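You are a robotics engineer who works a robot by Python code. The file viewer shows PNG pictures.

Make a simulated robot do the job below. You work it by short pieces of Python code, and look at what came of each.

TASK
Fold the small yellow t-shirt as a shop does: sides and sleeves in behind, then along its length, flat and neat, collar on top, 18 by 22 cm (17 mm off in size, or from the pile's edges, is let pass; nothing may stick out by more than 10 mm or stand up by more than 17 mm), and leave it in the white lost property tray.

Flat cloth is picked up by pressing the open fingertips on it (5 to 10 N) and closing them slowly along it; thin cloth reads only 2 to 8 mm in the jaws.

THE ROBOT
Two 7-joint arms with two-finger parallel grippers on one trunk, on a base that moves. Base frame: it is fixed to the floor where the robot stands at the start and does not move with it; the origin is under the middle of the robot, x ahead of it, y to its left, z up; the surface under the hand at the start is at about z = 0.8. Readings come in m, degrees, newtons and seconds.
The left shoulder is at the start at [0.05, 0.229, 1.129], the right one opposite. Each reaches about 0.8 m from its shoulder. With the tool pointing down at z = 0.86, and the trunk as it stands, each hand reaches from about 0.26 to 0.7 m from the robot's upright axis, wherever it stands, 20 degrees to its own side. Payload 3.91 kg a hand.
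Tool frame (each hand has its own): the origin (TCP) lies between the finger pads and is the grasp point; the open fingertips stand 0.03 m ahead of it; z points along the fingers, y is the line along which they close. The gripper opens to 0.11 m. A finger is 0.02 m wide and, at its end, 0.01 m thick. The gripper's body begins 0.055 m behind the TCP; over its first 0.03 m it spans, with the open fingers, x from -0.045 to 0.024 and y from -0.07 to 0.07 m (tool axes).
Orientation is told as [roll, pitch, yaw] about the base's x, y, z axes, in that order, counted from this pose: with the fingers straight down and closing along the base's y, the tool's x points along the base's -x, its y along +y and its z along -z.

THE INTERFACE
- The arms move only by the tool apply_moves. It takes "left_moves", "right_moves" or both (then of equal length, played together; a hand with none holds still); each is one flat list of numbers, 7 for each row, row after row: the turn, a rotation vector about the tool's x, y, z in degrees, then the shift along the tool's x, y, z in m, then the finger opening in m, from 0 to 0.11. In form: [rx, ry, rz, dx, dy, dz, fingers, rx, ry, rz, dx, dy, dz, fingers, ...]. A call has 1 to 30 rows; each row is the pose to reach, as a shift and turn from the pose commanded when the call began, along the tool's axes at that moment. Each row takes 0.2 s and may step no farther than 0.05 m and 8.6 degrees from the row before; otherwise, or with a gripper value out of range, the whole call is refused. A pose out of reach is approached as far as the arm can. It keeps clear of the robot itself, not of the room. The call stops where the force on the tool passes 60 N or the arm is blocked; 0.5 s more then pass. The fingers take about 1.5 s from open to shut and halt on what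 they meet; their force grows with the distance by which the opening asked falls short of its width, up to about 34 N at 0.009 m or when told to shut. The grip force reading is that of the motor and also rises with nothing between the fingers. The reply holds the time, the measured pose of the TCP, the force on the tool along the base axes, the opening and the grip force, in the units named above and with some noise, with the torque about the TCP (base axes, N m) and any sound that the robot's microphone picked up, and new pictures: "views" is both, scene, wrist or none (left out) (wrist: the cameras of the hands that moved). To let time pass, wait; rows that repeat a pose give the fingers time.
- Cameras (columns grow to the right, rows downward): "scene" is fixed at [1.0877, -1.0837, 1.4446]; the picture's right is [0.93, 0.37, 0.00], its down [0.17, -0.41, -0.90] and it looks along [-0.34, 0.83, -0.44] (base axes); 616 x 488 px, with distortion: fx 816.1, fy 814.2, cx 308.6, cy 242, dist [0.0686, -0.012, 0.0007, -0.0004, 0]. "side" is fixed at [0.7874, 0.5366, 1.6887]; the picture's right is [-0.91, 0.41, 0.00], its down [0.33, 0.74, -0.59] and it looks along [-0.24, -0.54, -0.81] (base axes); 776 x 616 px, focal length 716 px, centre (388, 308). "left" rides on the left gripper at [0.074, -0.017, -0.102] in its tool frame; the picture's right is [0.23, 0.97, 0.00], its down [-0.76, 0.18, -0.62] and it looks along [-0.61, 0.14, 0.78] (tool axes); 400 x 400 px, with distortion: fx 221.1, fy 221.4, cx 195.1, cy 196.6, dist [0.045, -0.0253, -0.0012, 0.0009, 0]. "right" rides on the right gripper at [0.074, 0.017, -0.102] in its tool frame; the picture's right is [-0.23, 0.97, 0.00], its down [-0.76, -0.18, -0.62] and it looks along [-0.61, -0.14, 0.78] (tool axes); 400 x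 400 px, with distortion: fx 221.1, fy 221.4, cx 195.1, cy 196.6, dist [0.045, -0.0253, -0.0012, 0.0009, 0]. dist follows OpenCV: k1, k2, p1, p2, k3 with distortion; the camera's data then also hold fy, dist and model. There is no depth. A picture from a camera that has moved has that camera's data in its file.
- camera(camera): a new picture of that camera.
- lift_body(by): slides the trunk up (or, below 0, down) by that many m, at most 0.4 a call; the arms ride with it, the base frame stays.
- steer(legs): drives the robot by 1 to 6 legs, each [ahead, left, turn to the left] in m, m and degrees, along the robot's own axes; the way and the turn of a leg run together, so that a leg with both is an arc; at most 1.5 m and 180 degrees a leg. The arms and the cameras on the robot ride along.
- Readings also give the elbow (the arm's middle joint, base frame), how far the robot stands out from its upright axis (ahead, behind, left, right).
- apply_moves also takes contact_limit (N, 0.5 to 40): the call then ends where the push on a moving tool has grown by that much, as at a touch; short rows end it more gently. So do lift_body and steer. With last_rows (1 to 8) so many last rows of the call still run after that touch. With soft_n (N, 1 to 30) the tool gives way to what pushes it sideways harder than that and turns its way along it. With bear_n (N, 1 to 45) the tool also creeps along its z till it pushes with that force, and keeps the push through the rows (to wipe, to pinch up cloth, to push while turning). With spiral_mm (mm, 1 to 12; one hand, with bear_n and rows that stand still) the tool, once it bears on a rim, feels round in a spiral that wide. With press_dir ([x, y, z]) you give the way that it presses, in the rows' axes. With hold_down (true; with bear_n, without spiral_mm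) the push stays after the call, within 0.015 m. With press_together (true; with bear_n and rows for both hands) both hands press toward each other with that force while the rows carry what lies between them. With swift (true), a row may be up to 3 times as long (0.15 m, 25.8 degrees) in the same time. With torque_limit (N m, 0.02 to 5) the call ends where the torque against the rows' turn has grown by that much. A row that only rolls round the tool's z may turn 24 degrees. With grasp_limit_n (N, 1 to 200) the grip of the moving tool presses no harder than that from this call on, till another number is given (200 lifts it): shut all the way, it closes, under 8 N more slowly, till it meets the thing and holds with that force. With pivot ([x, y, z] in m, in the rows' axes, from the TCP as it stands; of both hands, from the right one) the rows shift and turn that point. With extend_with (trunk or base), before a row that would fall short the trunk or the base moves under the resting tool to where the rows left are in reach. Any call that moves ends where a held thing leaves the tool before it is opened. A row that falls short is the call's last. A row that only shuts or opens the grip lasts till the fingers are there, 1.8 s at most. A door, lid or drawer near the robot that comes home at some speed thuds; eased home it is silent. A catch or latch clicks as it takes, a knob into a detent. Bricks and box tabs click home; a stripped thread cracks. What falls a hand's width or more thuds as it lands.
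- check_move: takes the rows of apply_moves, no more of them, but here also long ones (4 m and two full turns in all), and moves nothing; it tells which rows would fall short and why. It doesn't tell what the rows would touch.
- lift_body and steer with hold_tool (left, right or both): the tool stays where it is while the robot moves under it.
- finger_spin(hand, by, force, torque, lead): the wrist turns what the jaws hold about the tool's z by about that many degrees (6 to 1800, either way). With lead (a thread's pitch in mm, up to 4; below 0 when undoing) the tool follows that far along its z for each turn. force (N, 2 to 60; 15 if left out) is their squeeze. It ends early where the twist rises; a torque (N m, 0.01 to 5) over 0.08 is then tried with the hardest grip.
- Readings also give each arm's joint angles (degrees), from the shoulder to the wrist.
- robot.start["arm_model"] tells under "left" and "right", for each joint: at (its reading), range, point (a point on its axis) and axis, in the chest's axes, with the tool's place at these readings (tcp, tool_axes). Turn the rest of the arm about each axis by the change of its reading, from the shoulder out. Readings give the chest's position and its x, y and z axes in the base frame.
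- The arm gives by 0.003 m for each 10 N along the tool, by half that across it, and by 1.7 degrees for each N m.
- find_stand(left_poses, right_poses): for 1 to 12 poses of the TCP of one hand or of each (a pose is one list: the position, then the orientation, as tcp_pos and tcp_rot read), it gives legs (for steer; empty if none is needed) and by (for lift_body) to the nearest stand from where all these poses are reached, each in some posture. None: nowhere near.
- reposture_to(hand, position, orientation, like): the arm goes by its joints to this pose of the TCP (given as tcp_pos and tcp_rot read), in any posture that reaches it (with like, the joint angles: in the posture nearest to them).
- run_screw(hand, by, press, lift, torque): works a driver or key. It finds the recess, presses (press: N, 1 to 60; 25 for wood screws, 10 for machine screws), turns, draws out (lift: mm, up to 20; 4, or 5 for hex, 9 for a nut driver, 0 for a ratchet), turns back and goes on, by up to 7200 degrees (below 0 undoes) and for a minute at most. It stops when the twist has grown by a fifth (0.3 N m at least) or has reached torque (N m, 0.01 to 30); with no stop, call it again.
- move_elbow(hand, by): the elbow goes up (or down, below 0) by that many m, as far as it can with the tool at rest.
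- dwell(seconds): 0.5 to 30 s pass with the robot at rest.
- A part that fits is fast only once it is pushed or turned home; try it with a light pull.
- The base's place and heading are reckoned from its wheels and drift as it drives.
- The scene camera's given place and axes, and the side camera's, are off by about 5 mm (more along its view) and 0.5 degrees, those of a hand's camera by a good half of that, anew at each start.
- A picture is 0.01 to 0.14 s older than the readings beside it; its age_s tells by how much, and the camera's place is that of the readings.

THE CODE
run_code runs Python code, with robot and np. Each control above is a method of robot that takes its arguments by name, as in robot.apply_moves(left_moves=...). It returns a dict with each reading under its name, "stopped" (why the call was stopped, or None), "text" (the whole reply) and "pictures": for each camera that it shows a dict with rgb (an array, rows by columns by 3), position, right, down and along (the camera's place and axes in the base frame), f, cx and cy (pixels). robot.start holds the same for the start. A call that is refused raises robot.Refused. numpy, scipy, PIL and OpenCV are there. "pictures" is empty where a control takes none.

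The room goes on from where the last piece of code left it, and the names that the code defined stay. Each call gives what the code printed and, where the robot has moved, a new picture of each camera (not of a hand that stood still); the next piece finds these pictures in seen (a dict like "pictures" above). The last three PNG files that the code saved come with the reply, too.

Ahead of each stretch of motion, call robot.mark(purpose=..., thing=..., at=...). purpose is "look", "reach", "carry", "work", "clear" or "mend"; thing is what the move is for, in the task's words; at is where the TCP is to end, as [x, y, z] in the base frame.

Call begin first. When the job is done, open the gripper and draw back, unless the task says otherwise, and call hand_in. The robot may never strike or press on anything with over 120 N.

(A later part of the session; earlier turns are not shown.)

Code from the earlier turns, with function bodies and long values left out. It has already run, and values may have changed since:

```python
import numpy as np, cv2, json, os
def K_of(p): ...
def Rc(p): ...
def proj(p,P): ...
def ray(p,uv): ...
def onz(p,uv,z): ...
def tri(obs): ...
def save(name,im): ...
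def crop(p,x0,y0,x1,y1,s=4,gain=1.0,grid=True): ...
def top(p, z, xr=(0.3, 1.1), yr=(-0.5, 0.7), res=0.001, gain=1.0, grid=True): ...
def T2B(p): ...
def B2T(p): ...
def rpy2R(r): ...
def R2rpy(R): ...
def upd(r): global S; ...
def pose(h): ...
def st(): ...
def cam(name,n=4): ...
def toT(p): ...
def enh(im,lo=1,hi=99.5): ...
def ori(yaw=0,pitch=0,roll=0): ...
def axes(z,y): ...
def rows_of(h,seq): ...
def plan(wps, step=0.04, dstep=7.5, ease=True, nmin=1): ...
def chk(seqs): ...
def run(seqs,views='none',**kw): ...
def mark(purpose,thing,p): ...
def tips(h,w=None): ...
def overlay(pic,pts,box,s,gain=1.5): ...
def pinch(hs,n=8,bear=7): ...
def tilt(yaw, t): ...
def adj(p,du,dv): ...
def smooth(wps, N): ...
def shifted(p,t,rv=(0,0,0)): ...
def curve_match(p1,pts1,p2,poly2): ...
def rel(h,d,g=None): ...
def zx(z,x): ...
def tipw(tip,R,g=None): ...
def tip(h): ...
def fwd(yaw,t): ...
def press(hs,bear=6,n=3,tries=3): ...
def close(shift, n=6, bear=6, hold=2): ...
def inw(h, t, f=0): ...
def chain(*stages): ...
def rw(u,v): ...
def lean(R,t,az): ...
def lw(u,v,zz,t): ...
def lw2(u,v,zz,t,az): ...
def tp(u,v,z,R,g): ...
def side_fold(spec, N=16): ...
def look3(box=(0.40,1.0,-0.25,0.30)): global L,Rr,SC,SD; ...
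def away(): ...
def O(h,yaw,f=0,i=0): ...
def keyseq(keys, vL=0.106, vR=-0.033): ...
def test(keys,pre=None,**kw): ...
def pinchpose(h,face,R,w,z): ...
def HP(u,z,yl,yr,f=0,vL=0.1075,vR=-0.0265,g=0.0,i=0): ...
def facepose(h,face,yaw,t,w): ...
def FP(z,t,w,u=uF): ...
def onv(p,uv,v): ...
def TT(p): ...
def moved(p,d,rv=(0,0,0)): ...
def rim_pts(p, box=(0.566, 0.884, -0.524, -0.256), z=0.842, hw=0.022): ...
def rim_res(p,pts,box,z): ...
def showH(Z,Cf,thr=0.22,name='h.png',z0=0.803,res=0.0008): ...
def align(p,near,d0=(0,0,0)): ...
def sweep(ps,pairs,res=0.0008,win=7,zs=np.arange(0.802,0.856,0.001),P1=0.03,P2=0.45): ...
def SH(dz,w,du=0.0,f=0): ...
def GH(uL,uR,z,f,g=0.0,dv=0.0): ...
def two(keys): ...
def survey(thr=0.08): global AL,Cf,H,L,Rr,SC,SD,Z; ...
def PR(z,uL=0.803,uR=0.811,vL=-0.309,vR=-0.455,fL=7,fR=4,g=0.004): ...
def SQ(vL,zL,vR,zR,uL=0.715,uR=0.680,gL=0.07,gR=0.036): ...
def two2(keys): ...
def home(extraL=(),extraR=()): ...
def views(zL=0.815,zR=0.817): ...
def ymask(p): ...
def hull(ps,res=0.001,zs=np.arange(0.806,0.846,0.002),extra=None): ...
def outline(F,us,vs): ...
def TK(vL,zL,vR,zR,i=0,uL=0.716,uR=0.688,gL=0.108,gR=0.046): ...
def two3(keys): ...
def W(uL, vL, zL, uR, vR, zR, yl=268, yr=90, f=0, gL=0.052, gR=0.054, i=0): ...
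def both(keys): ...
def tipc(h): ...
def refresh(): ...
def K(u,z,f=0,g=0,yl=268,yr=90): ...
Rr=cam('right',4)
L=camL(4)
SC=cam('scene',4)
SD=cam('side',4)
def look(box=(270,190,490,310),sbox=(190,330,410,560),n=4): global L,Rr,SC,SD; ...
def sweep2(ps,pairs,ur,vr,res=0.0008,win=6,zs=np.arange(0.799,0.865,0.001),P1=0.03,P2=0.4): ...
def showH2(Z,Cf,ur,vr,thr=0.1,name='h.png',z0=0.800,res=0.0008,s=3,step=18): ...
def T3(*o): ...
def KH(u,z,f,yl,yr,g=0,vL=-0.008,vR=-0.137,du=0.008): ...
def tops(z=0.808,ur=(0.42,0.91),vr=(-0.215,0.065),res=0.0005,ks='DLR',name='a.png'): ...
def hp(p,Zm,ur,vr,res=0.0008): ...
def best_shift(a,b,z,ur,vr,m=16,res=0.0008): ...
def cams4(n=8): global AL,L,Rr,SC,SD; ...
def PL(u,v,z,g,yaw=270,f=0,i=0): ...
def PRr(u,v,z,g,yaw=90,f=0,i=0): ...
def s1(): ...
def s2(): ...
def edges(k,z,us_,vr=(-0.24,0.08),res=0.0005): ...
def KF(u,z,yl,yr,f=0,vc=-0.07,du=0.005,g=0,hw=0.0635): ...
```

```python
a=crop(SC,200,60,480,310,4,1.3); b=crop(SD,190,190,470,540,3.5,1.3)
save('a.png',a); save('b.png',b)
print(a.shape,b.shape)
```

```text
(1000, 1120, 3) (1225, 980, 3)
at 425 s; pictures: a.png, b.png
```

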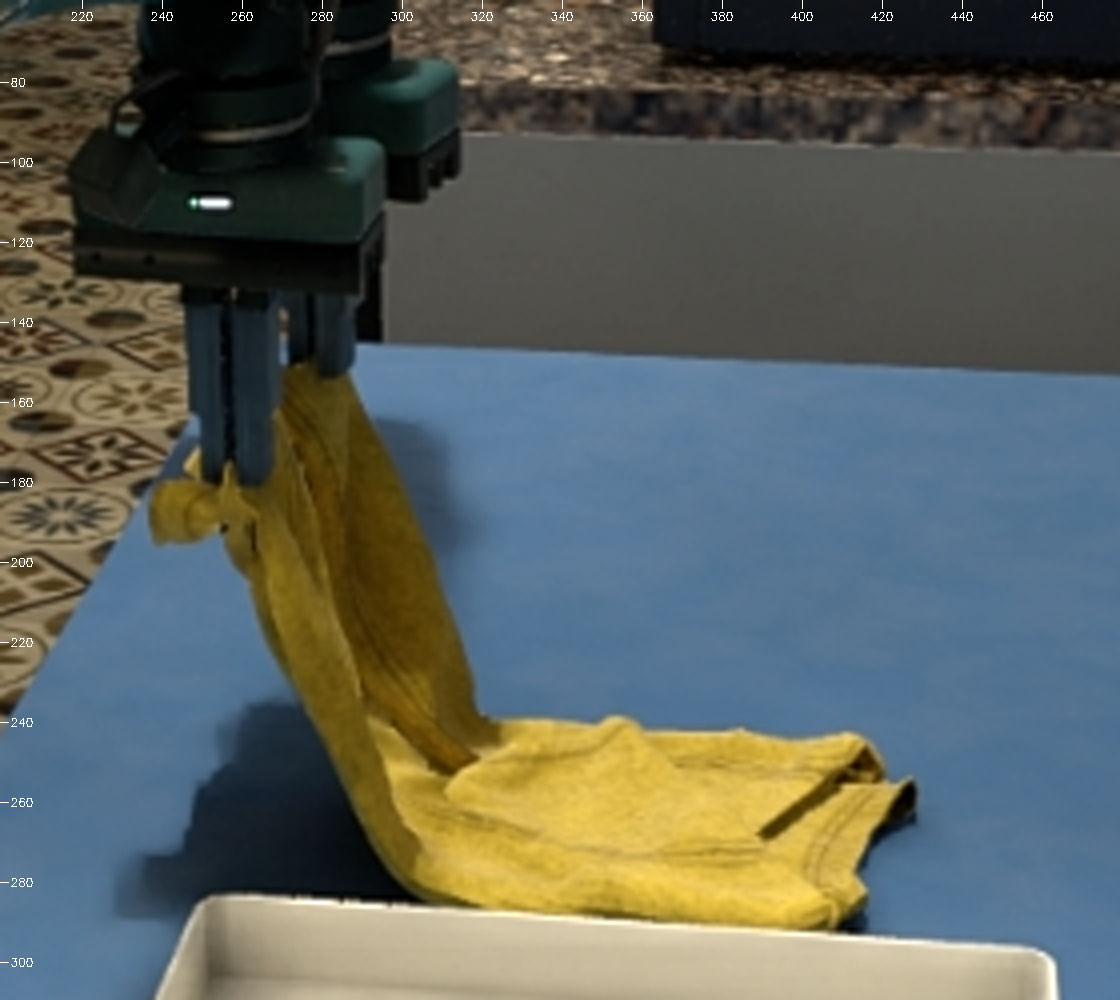

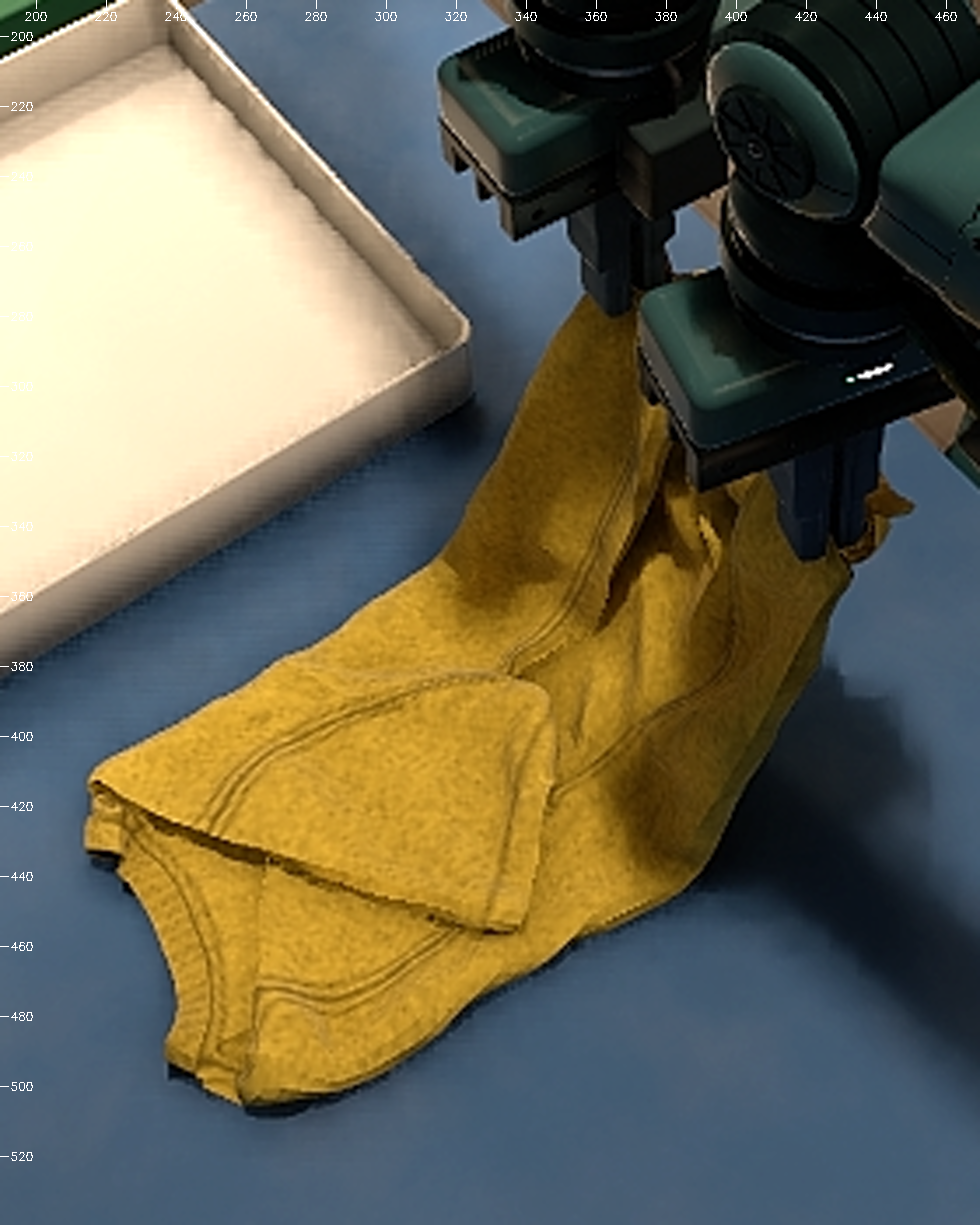

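```python
import linecache
ks=[k for k in linecache.cache if not k.endswith('.py') or 'piece' in k]
print(len(ks),ks[:5],ks[-5:])
print(KF.__code__.co_filename)
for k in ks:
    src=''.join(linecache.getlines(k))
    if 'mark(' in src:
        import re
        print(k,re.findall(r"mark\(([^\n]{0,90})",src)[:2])
```

```text
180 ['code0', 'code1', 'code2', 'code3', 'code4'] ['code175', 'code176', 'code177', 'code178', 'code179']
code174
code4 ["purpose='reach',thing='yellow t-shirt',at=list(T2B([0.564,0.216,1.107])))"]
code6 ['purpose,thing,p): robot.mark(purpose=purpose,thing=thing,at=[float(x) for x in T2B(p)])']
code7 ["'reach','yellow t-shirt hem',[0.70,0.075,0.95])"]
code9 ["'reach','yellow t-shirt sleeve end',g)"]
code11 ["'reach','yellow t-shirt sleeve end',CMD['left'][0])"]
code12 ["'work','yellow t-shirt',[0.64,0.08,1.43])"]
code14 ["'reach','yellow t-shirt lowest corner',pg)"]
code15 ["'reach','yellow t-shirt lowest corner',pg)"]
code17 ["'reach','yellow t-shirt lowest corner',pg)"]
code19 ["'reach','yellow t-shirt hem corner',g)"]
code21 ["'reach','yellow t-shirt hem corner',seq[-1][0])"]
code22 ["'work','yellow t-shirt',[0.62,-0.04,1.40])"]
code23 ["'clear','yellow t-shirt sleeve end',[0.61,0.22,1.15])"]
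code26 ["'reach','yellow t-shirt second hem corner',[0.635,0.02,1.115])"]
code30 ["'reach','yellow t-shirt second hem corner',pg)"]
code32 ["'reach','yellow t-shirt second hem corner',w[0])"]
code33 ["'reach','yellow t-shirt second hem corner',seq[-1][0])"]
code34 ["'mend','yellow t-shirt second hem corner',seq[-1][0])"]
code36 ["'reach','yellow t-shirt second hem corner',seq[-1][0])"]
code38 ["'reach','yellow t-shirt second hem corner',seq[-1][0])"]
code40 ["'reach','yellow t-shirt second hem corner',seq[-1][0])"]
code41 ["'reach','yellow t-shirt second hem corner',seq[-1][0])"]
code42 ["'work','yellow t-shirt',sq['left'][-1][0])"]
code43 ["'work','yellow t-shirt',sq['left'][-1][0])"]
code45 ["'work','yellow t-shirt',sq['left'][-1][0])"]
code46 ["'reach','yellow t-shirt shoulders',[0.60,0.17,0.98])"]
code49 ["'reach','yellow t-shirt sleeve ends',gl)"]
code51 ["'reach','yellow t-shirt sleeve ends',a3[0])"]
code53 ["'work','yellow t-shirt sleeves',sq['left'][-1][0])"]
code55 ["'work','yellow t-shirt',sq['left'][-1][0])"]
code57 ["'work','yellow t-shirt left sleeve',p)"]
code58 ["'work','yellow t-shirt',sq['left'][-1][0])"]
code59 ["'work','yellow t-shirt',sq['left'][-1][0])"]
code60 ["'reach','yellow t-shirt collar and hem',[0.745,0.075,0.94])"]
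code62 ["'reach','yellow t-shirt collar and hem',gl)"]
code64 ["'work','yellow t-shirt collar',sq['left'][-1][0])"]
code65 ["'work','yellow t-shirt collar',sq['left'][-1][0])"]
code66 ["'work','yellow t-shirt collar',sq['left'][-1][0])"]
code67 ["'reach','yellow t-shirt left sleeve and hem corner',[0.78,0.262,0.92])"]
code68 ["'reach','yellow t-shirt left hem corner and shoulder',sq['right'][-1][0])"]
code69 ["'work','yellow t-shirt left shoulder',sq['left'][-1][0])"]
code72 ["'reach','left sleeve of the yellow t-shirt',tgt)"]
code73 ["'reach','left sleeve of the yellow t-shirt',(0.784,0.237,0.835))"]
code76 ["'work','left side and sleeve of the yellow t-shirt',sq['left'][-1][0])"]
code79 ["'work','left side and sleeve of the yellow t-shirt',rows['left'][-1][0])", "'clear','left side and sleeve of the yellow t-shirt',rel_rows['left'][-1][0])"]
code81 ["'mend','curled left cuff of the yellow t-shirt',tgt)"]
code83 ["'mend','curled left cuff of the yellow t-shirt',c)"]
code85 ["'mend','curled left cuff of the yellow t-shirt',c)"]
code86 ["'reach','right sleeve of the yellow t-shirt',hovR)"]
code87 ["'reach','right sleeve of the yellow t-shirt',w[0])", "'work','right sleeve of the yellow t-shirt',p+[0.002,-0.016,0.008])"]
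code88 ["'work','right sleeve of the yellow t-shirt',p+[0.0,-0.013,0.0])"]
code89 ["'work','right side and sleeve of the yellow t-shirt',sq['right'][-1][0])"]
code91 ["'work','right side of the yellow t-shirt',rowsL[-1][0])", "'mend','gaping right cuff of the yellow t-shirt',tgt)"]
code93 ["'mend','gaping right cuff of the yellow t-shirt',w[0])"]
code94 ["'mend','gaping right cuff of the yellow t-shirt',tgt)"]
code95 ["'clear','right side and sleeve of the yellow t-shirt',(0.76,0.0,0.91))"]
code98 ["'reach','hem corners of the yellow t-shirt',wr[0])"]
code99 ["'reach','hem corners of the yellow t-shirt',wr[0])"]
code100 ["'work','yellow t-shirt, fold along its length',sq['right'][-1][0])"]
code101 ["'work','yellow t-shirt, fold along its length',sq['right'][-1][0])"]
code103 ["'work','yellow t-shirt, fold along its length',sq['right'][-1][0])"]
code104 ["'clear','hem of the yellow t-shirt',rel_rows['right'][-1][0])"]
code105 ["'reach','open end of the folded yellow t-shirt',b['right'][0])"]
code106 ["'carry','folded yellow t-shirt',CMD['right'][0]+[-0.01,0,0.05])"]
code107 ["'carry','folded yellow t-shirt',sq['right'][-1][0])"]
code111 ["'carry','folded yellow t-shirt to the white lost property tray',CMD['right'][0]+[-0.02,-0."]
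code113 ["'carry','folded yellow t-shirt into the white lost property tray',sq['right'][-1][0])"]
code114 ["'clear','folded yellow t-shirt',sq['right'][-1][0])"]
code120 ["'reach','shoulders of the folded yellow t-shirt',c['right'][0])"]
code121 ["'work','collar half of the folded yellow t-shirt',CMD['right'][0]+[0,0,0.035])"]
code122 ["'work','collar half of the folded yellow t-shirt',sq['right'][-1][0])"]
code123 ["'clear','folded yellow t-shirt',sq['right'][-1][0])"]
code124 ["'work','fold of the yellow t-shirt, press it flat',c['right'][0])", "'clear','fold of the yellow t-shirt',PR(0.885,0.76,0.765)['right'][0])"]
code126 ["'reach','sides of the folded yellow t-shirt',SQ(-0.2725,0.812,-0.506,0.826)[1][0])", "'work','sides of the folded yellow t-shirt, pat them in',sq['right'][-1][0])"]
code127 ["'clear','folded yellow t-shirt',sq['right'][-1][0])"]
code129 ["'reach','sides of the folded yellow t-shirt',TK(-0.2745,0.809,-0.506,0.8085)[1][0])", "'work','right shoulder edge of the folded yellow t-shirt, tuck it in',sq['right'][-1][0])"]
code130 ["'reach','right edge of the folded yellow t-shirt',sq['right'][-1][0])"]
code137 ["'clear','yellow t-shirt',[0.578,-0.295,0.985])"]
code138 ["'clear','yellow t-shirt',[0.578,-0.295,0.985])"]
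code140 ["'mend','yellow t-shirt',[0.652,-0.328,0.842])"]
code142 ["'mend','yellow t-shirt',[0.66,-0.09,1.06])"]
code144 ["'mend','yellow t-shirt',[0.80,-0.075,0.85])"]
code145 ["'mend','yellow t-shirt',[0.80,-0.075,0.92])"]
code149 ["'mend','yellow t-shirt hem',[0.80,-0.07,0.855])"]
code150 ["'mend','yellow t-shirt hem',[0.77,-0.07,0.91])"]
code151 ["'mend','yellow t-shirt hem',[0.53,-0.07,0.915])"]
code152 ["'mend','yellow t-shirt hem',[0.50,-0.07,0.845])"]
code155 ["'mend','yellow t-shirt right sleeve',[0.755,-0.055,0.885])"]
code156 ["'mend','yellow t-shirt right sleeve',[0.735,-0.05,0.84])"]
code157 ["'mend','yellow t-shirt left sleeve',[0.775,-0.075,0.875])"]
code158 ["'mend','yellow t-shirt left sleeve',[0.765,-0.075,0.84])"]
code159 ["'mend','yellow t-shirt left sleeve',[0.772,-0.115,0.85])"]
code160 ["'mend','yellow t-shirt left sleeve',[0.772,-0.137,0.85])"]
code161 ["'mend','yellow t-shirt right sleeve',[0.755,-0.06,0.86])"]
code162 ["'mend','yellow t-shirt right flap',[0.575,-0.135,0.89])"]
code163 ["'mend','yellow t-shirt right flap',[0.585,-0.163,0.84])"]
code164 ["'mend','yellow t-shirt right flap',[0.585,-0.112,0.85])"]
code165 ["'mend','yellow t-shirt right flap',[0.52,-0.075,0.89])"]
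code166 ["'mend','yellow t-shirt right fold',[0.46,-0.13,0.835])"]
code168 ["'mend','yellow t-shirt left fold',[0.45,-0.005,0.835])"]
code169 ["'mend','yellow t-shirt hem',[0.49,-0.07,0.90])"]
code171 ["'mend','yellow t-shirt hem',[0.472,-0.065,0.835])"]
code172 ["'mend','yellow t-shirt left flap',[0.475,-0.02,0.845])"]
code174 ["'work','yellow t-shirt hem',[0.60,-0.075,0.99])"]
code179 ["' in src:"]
at 425 s; pictures: none, as the robot has not moved
```

```python
s1=lambda: smooth(both([KF(0.55,0.974,255,86,0,-0.088,0.008),KF(0.530,0.972,254,86,0,-0.094,0.006)]),7)
s2=lambda: smooth(both([KF(0.585,0.970,260,87,0,-0.095,0.007),KF(0.638,0.957,266,87,-1,-0.096,0.008),KF(0.683,0.928,271,88,-3,-0.097,0.009),KF(0.708,0.895,274,88,-4,-0.097,0.009)]),14)
sq=chain(s1,s2); c=chk(sq); print(c); assert 'every row' in c,c
mark('work','yellow t-shirt, fold along its length',sq['right'][-1][0])
run(sq); st(); cams4(6)
tops(0.808,(0.52,0.86),(-0.22,0.03),0.00045,'DLR')
save('b.png',crop(SC,230,130,450,310,5,1.3))
save('c.png',np.hstack([crop(L,40,40,400,260,2.4,1.15),crop(Rr,0,40,360,260,2.4,1.35)]))
```

```text
every row is in reach
t 429.6 stopped None
left T [ 0.7144 -0.0352  0.9279] rpy [ -3.8   0.  -86. ] w 0.0023 gf 30.5 F [-0.1 -0.4  0. ] q [87.4, 8.9, -88.4, 62.8, -89.5, 91.8, 148.5] el [0.54 0.2  1.12]
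right T [ 0.7065 -0.1614  0.9213] rpy [ 4.1  0.3 88.1] w 0.0035 gf 34.1 F [-0.4 -0.  -0.1] q [97.8, 20.1, -107.1, 73.4, 104.4, -81.2, -38.1] el [ 0.52 -0.38  1.17]
chest [ 0.175 -0.055  1.132] [0.1841, -0.0097, 13.2]
at 430 s; pictures: scene, right, left, side, a.png, b.png, c.png
```

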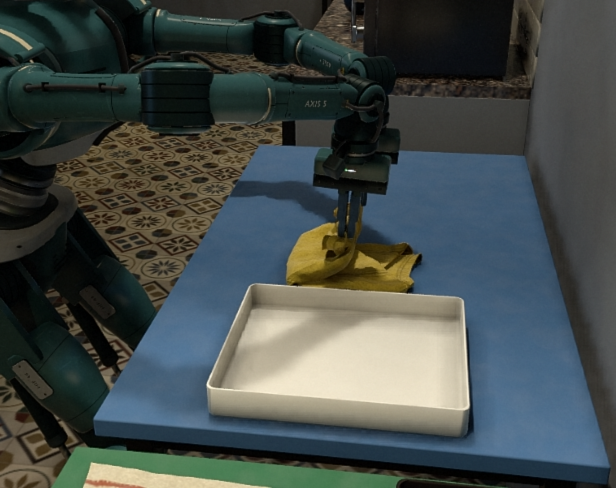

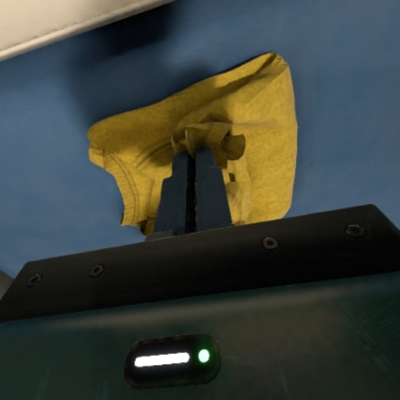

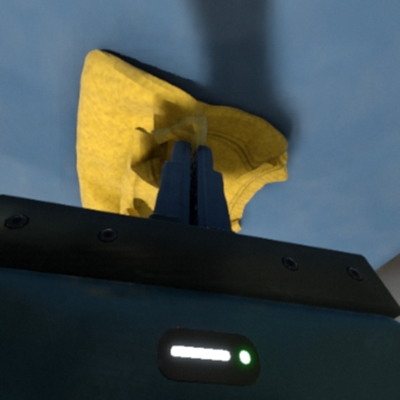

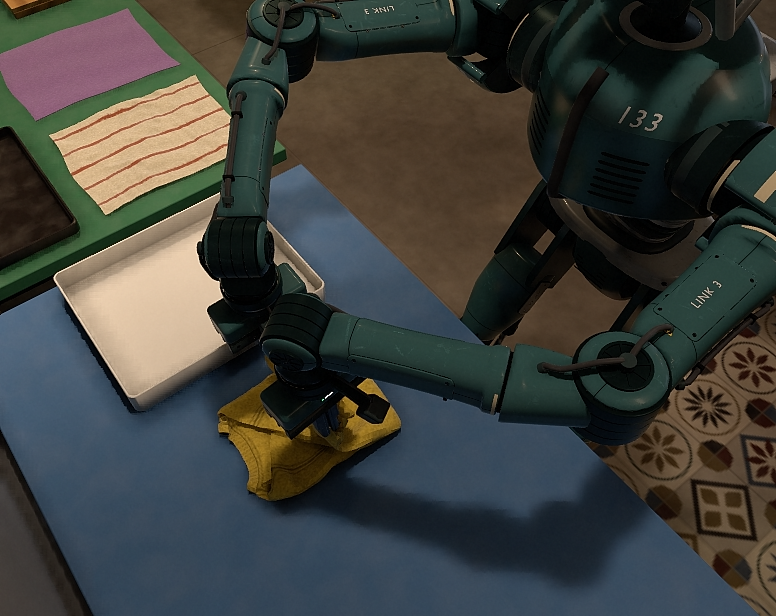

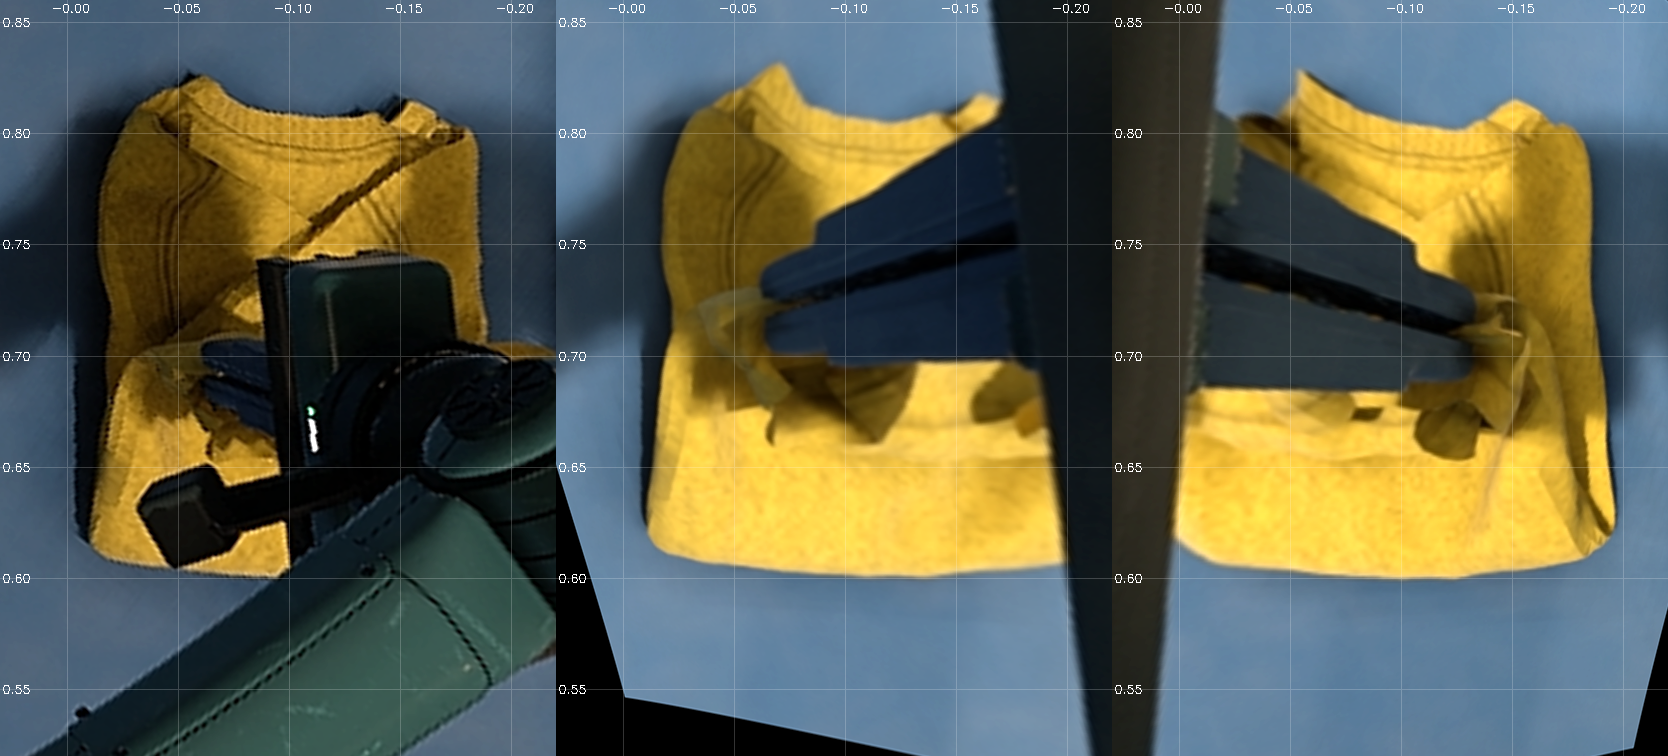

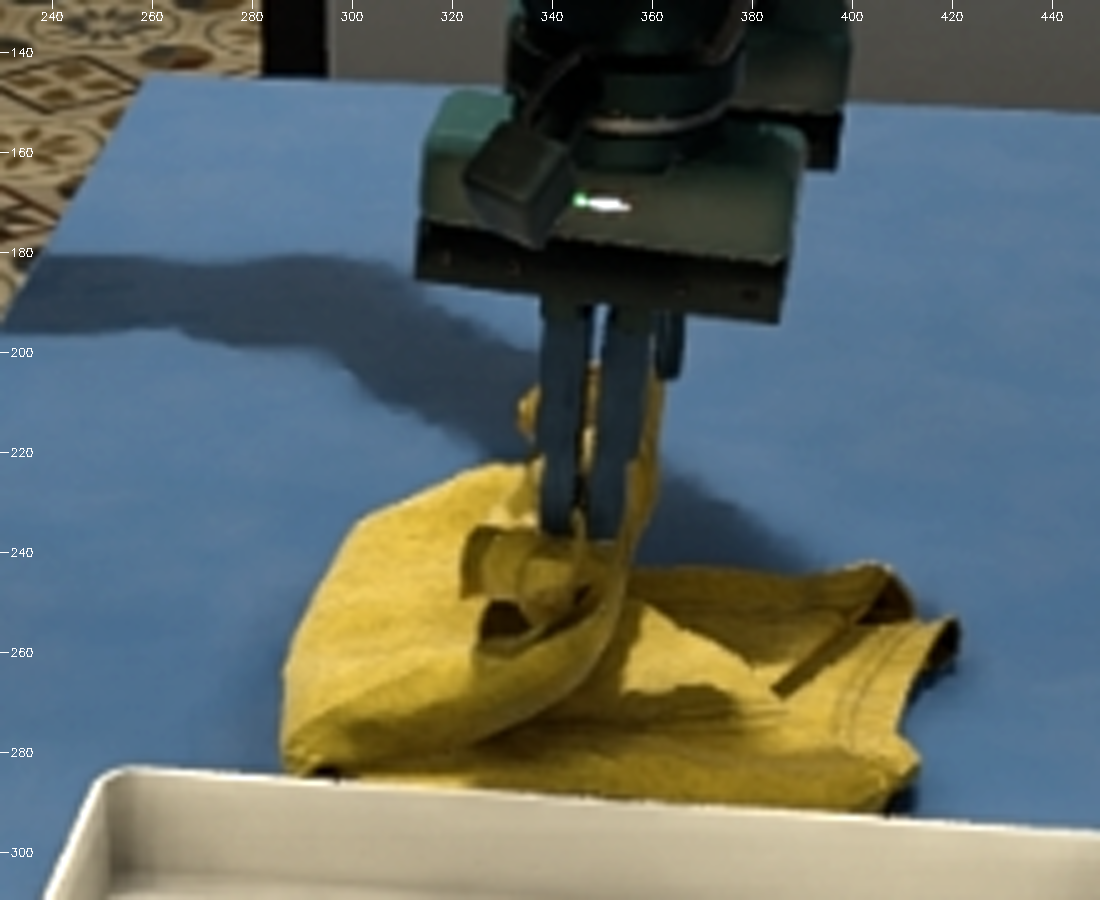

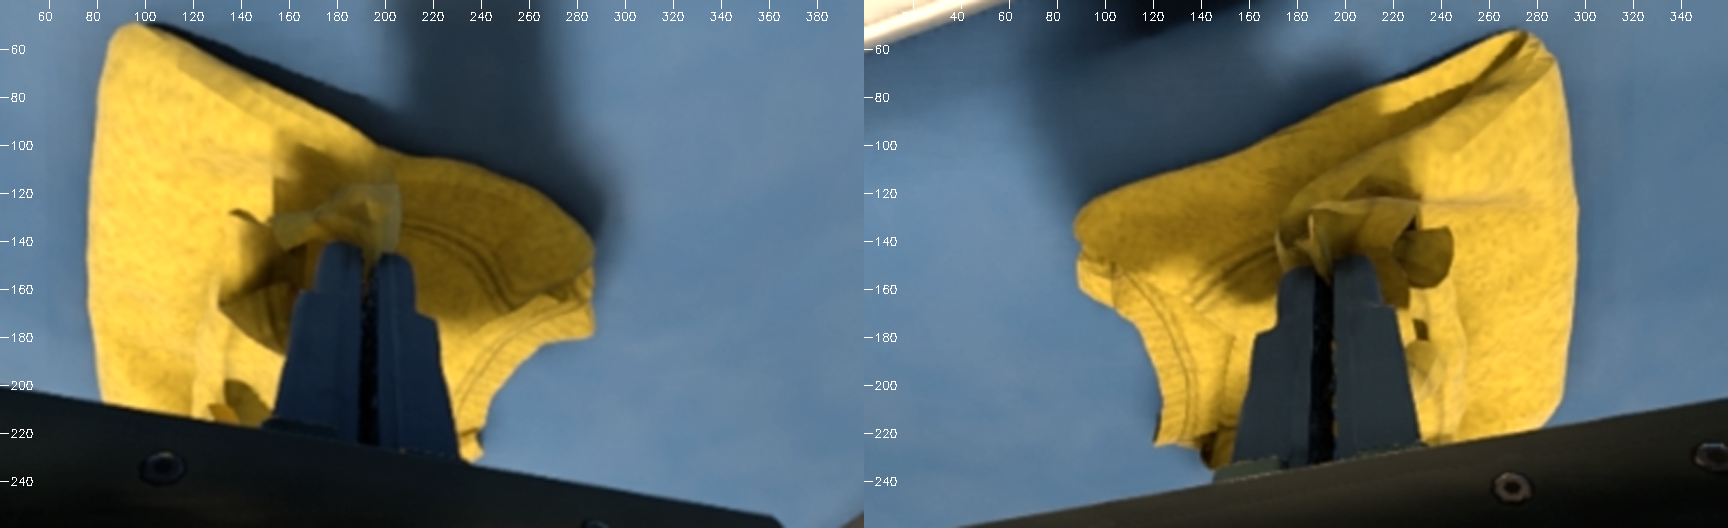

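```python
sq=smooth(both([KF(0.730,0.868,274,88,-2,-0.099,0.007),KF(0.746,0.845,274,88,1,-0.1,0.005),KF(0.753,0.834,274,88,3,-0.1,0.004)]),8)
c=chk(sq); print(c); assert 'every row' in c,c
mark('work','yellow t-shirt, fold along its length',sq['right'][-1][0])
run(sq); st(); cams4(6)
tops(0.825,(0.56,0.86),(-0.22,0.03),0.00045,'DLR')
save('b.png',crop(SC,270,190,440,300,7,1.3))
save('c.png',np.hstack([crop(L,40,30,340,260,3,1.15),crop(Rr,60,30,360,260,3,1.35)]))
for uu in (0.79,0.80,0.81):
    print(uu,chk({'left':[PL(uu,-0.037,0.803,0.055,268,-6)],'right':[PRr(uu-0.005,-0.163,0.803,0.055,88,-6)]})[:400])
```

```text
every row is in reach
t 432.1 stopped None
left T [ 0.7534 -0.0388  0.8667] rpy [  3.   -0.1 -85.8] w 0.0023 gf 30.2 F [-0.1 -0.5  0.3] q [82.8, 4.5, -92.1, 53.2, -96.5, 81.7, 144.1] el [0.54 0.18 1.09]
right T [ 0.7499 -0.1645  0.8603] rpy [-2.8  0.3 88.1] w 0.0035 gf 34.6 F [-0.7  0.2  0. ] q [91.8, 16.0, -110.3, 64.1, 98.1, -71.4, -41.8] el [ 0.52 -0.36  1.13]
chest [ 0.175 -0.055  1.131] [0.1841, -0.0097, 13.2]
0.79 left hand would fall short: row 1 (row 1: the arm is stretched; short by 0.015 m and 3.0 degrees; no clear posture reaches the last pose from here; it does with the base 0.1 m ahead and 0.0 to the left; it does with the tool turned by [6.0, -29.0, 0.0] degrees about the base axes; with extend_with the robot looks for a place from which the rows are in reach)
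0.8 left hand would fall short: row 1 (row 1: the arm is stretched; short by 0.024 m and 4.0 degrees; no clear posture reaches the last pose from here; it does with the base 0.1 m ahead and 0.0 to the left; it does with the tool turned by [6.0, -29.0, 0.0] degrees about the base axes; with extend_with the robot looks for a place from which the rows are in reach)
right hand would fall short: row 1 (row
0.81 left hand would fall short: row 1 (row 1: the arm is stretched; short by 0.03 m and 5.0 degrees; no clear posture reaches the last pose from here; it does with the base 0.1 m ahead and 0.0 to the left; it does with the tool turned by [6.0, -29.0, 0.0] degrees about the base axes; with extend_with the robot looks for a place from which the rows are in reach)
right hand would fall short: row 1 (row
at 433 s; pictures: scene, right, left, side, a.png, b.png, c.png
```

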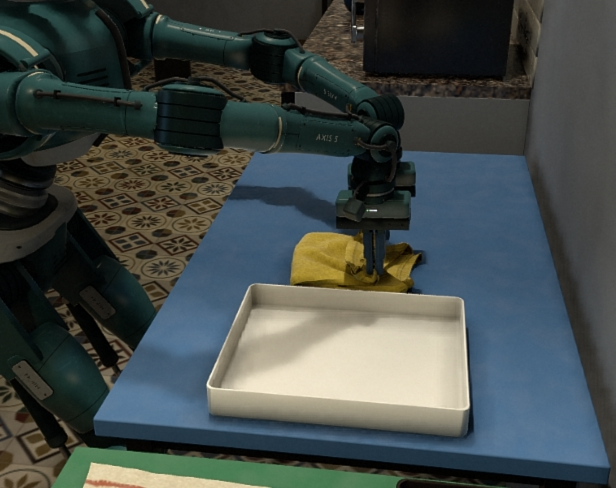

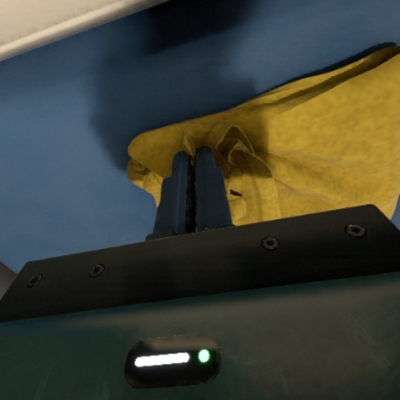

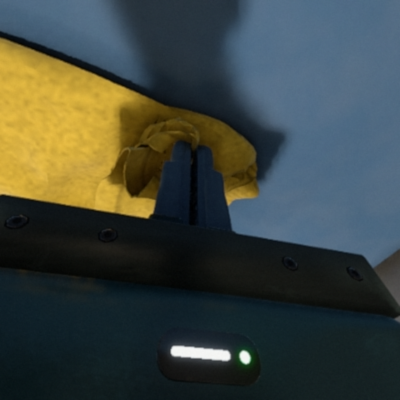

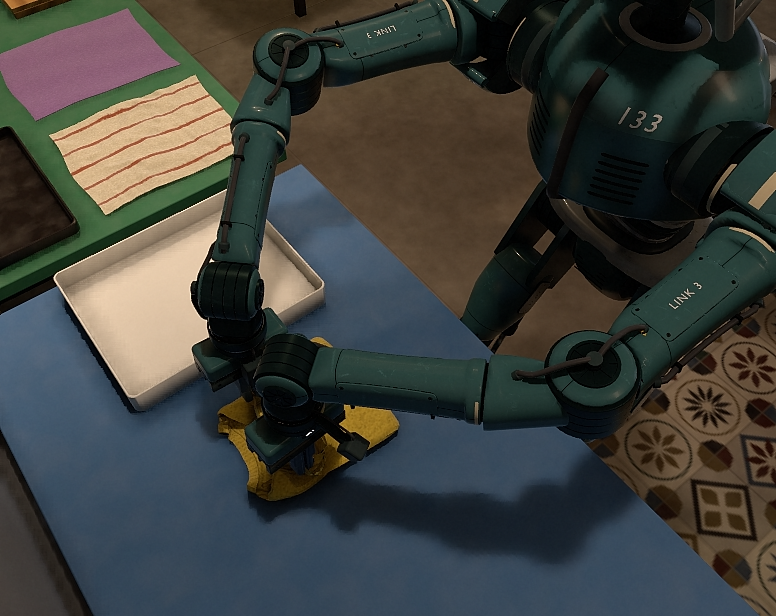

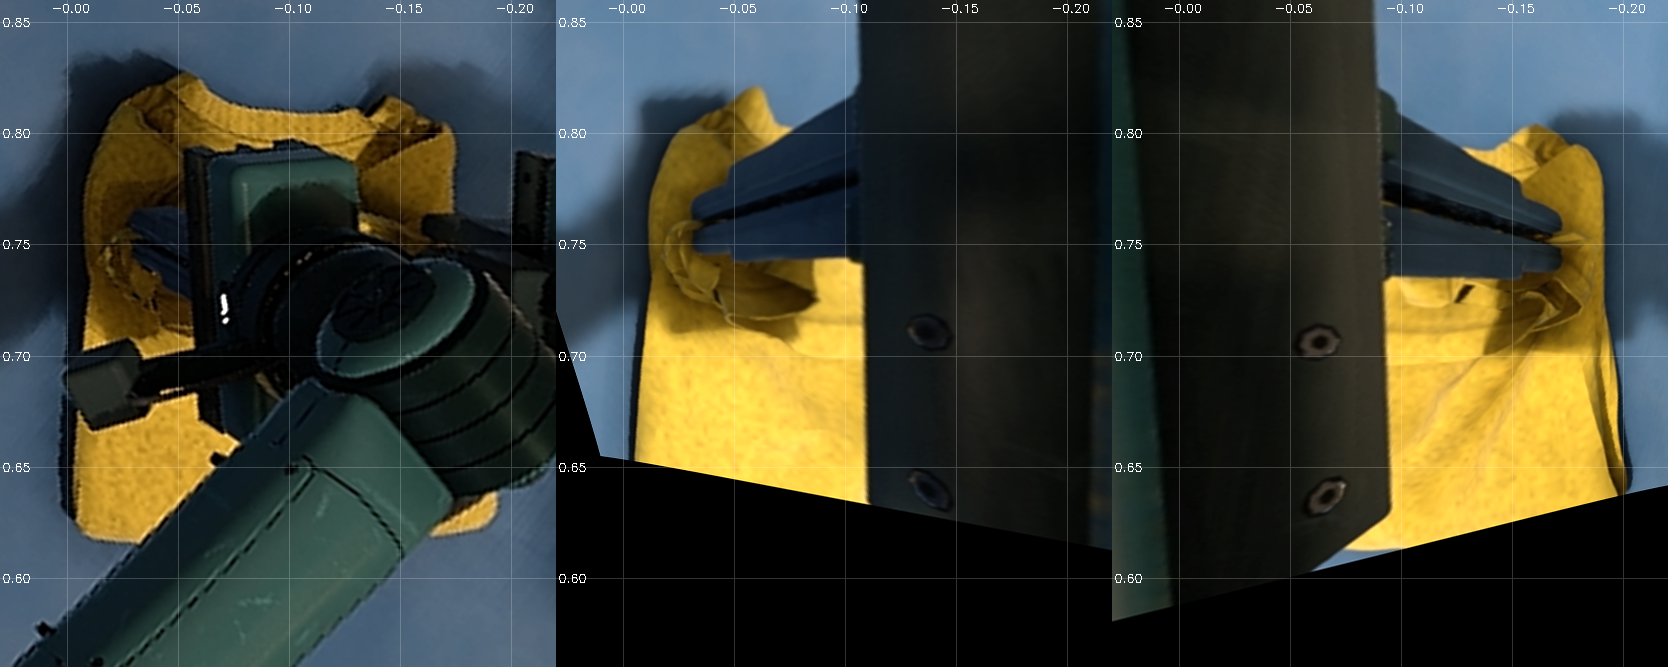

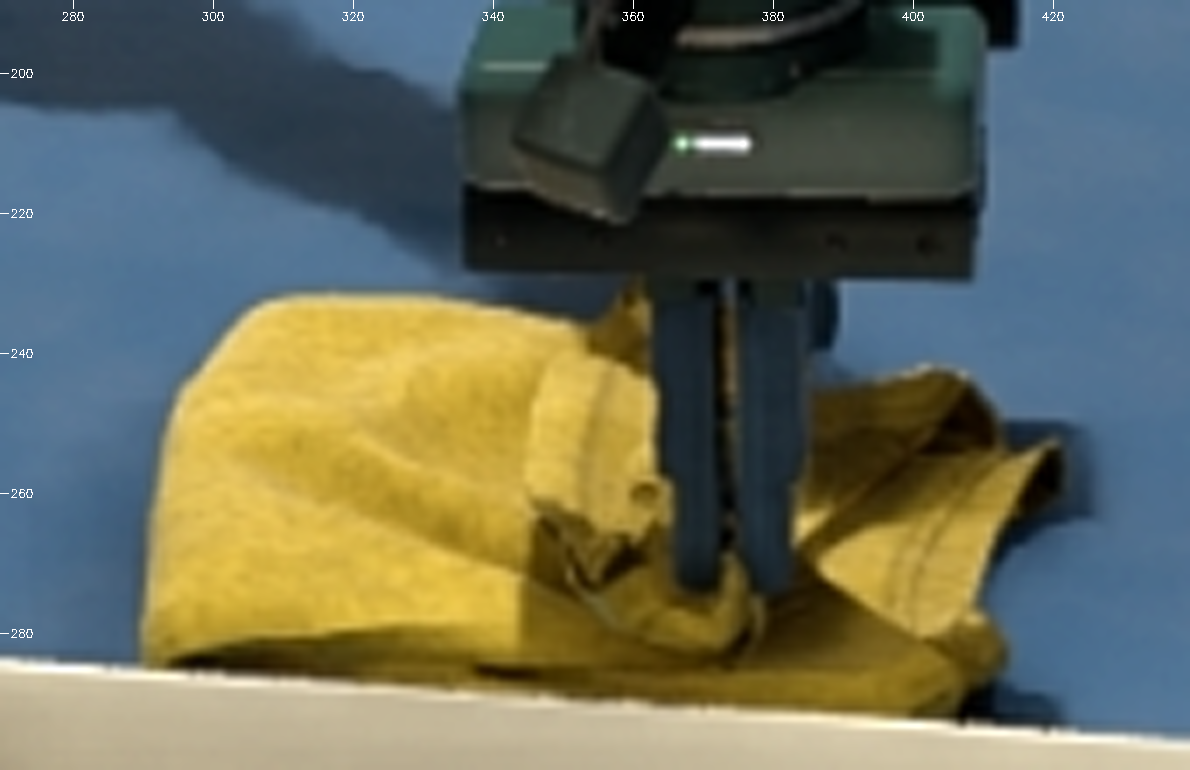

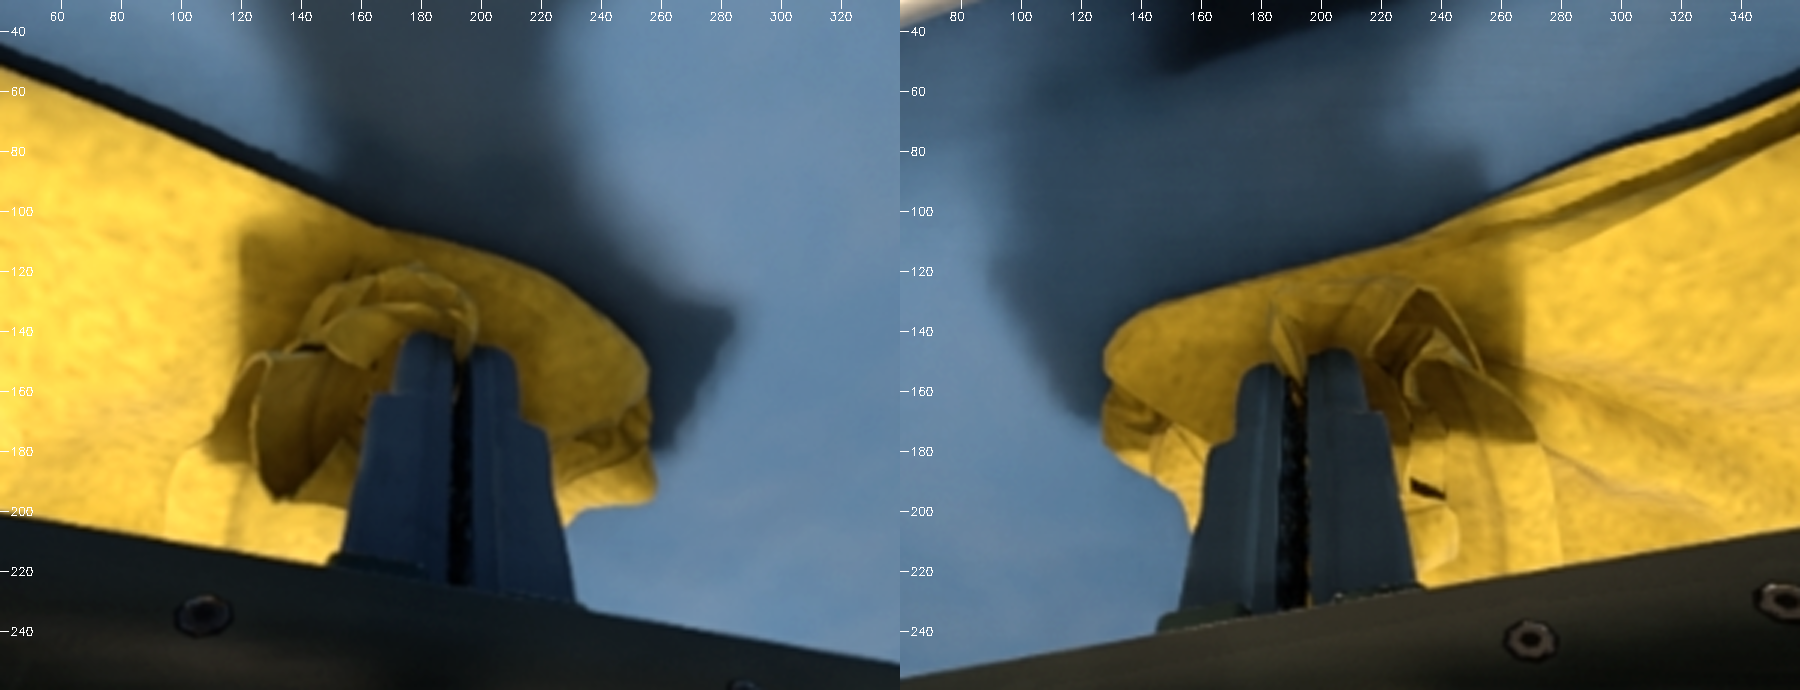

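```python
ks=[KF(0.758,0.833,274,88,4,-0.1,0.004,0.011),KF(0.765,0.833,273,88,6,-0.1,0.004,0.020),KF(0.772,0.833,272,88,8,-0.1,0.004,0.022),KF(0.781,0.833,271,88,10,-0.1,0.004,0.022),KF(0.790,0.834,270,88,12,-0.1,0.004,0.022),KF(0.797,0.837,270,88,13,-0.1,0.004,0.022)]
sq=chain(lambda:both(ks),lambda:smooth(both([KF(0.797,0.86,269,89,13,-0.1,0.004,0.024),KF(0.765,0.892,268,90,10,-0.1,0.004,0.03,0.067)]),7))
c=chk(sq); print(c); assert 'every row' in c,c
mark('clear','hem of the yellow t-shirt',sq['right'][-1][0])
run(sq); st(); cams4(6)
tops(0.825,(0.56,0.86),(-0.22,0.03),0.00045,'DLR')
save('b.png',crop(SC,270,190,440,300,7,1.3))
save('c.png',np.hstack([crop(L,60,50,300,260,3.6,1.15),crop(Rr,90,50,330,260,3.6,1.35)]))
```

```text
every row is in reach
t 436.4 stopped None
left T [ 0.762  -0.0344  0.9245] rpy [ 10.    0.1 -91.9] w 0.0308 gf 0.1 F [-0.3 -0.7  0.1] q [88.4, 8.7, -91.4, 62.1, -98.6, 81.8, 142.9] el [0.54 0.2  1.12]
right T [ 0.7587 -0.1676  0.9182] rpy [-10.    0.4  89.6] w 0.0293 gf 0.0 F [-0.6  0.1 -0.3] q [99.0, 19.4, -110.7, 71.8, 95.7, -70.1, -38.6] el [ 0.52 -0.37  1.17]
chest [ 0.175 -0.055  1.132] [0.1841, -0.0097, 13.2]
at 436 s; pictures: scene, right, left, side, a.png, b.png, c.png
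```

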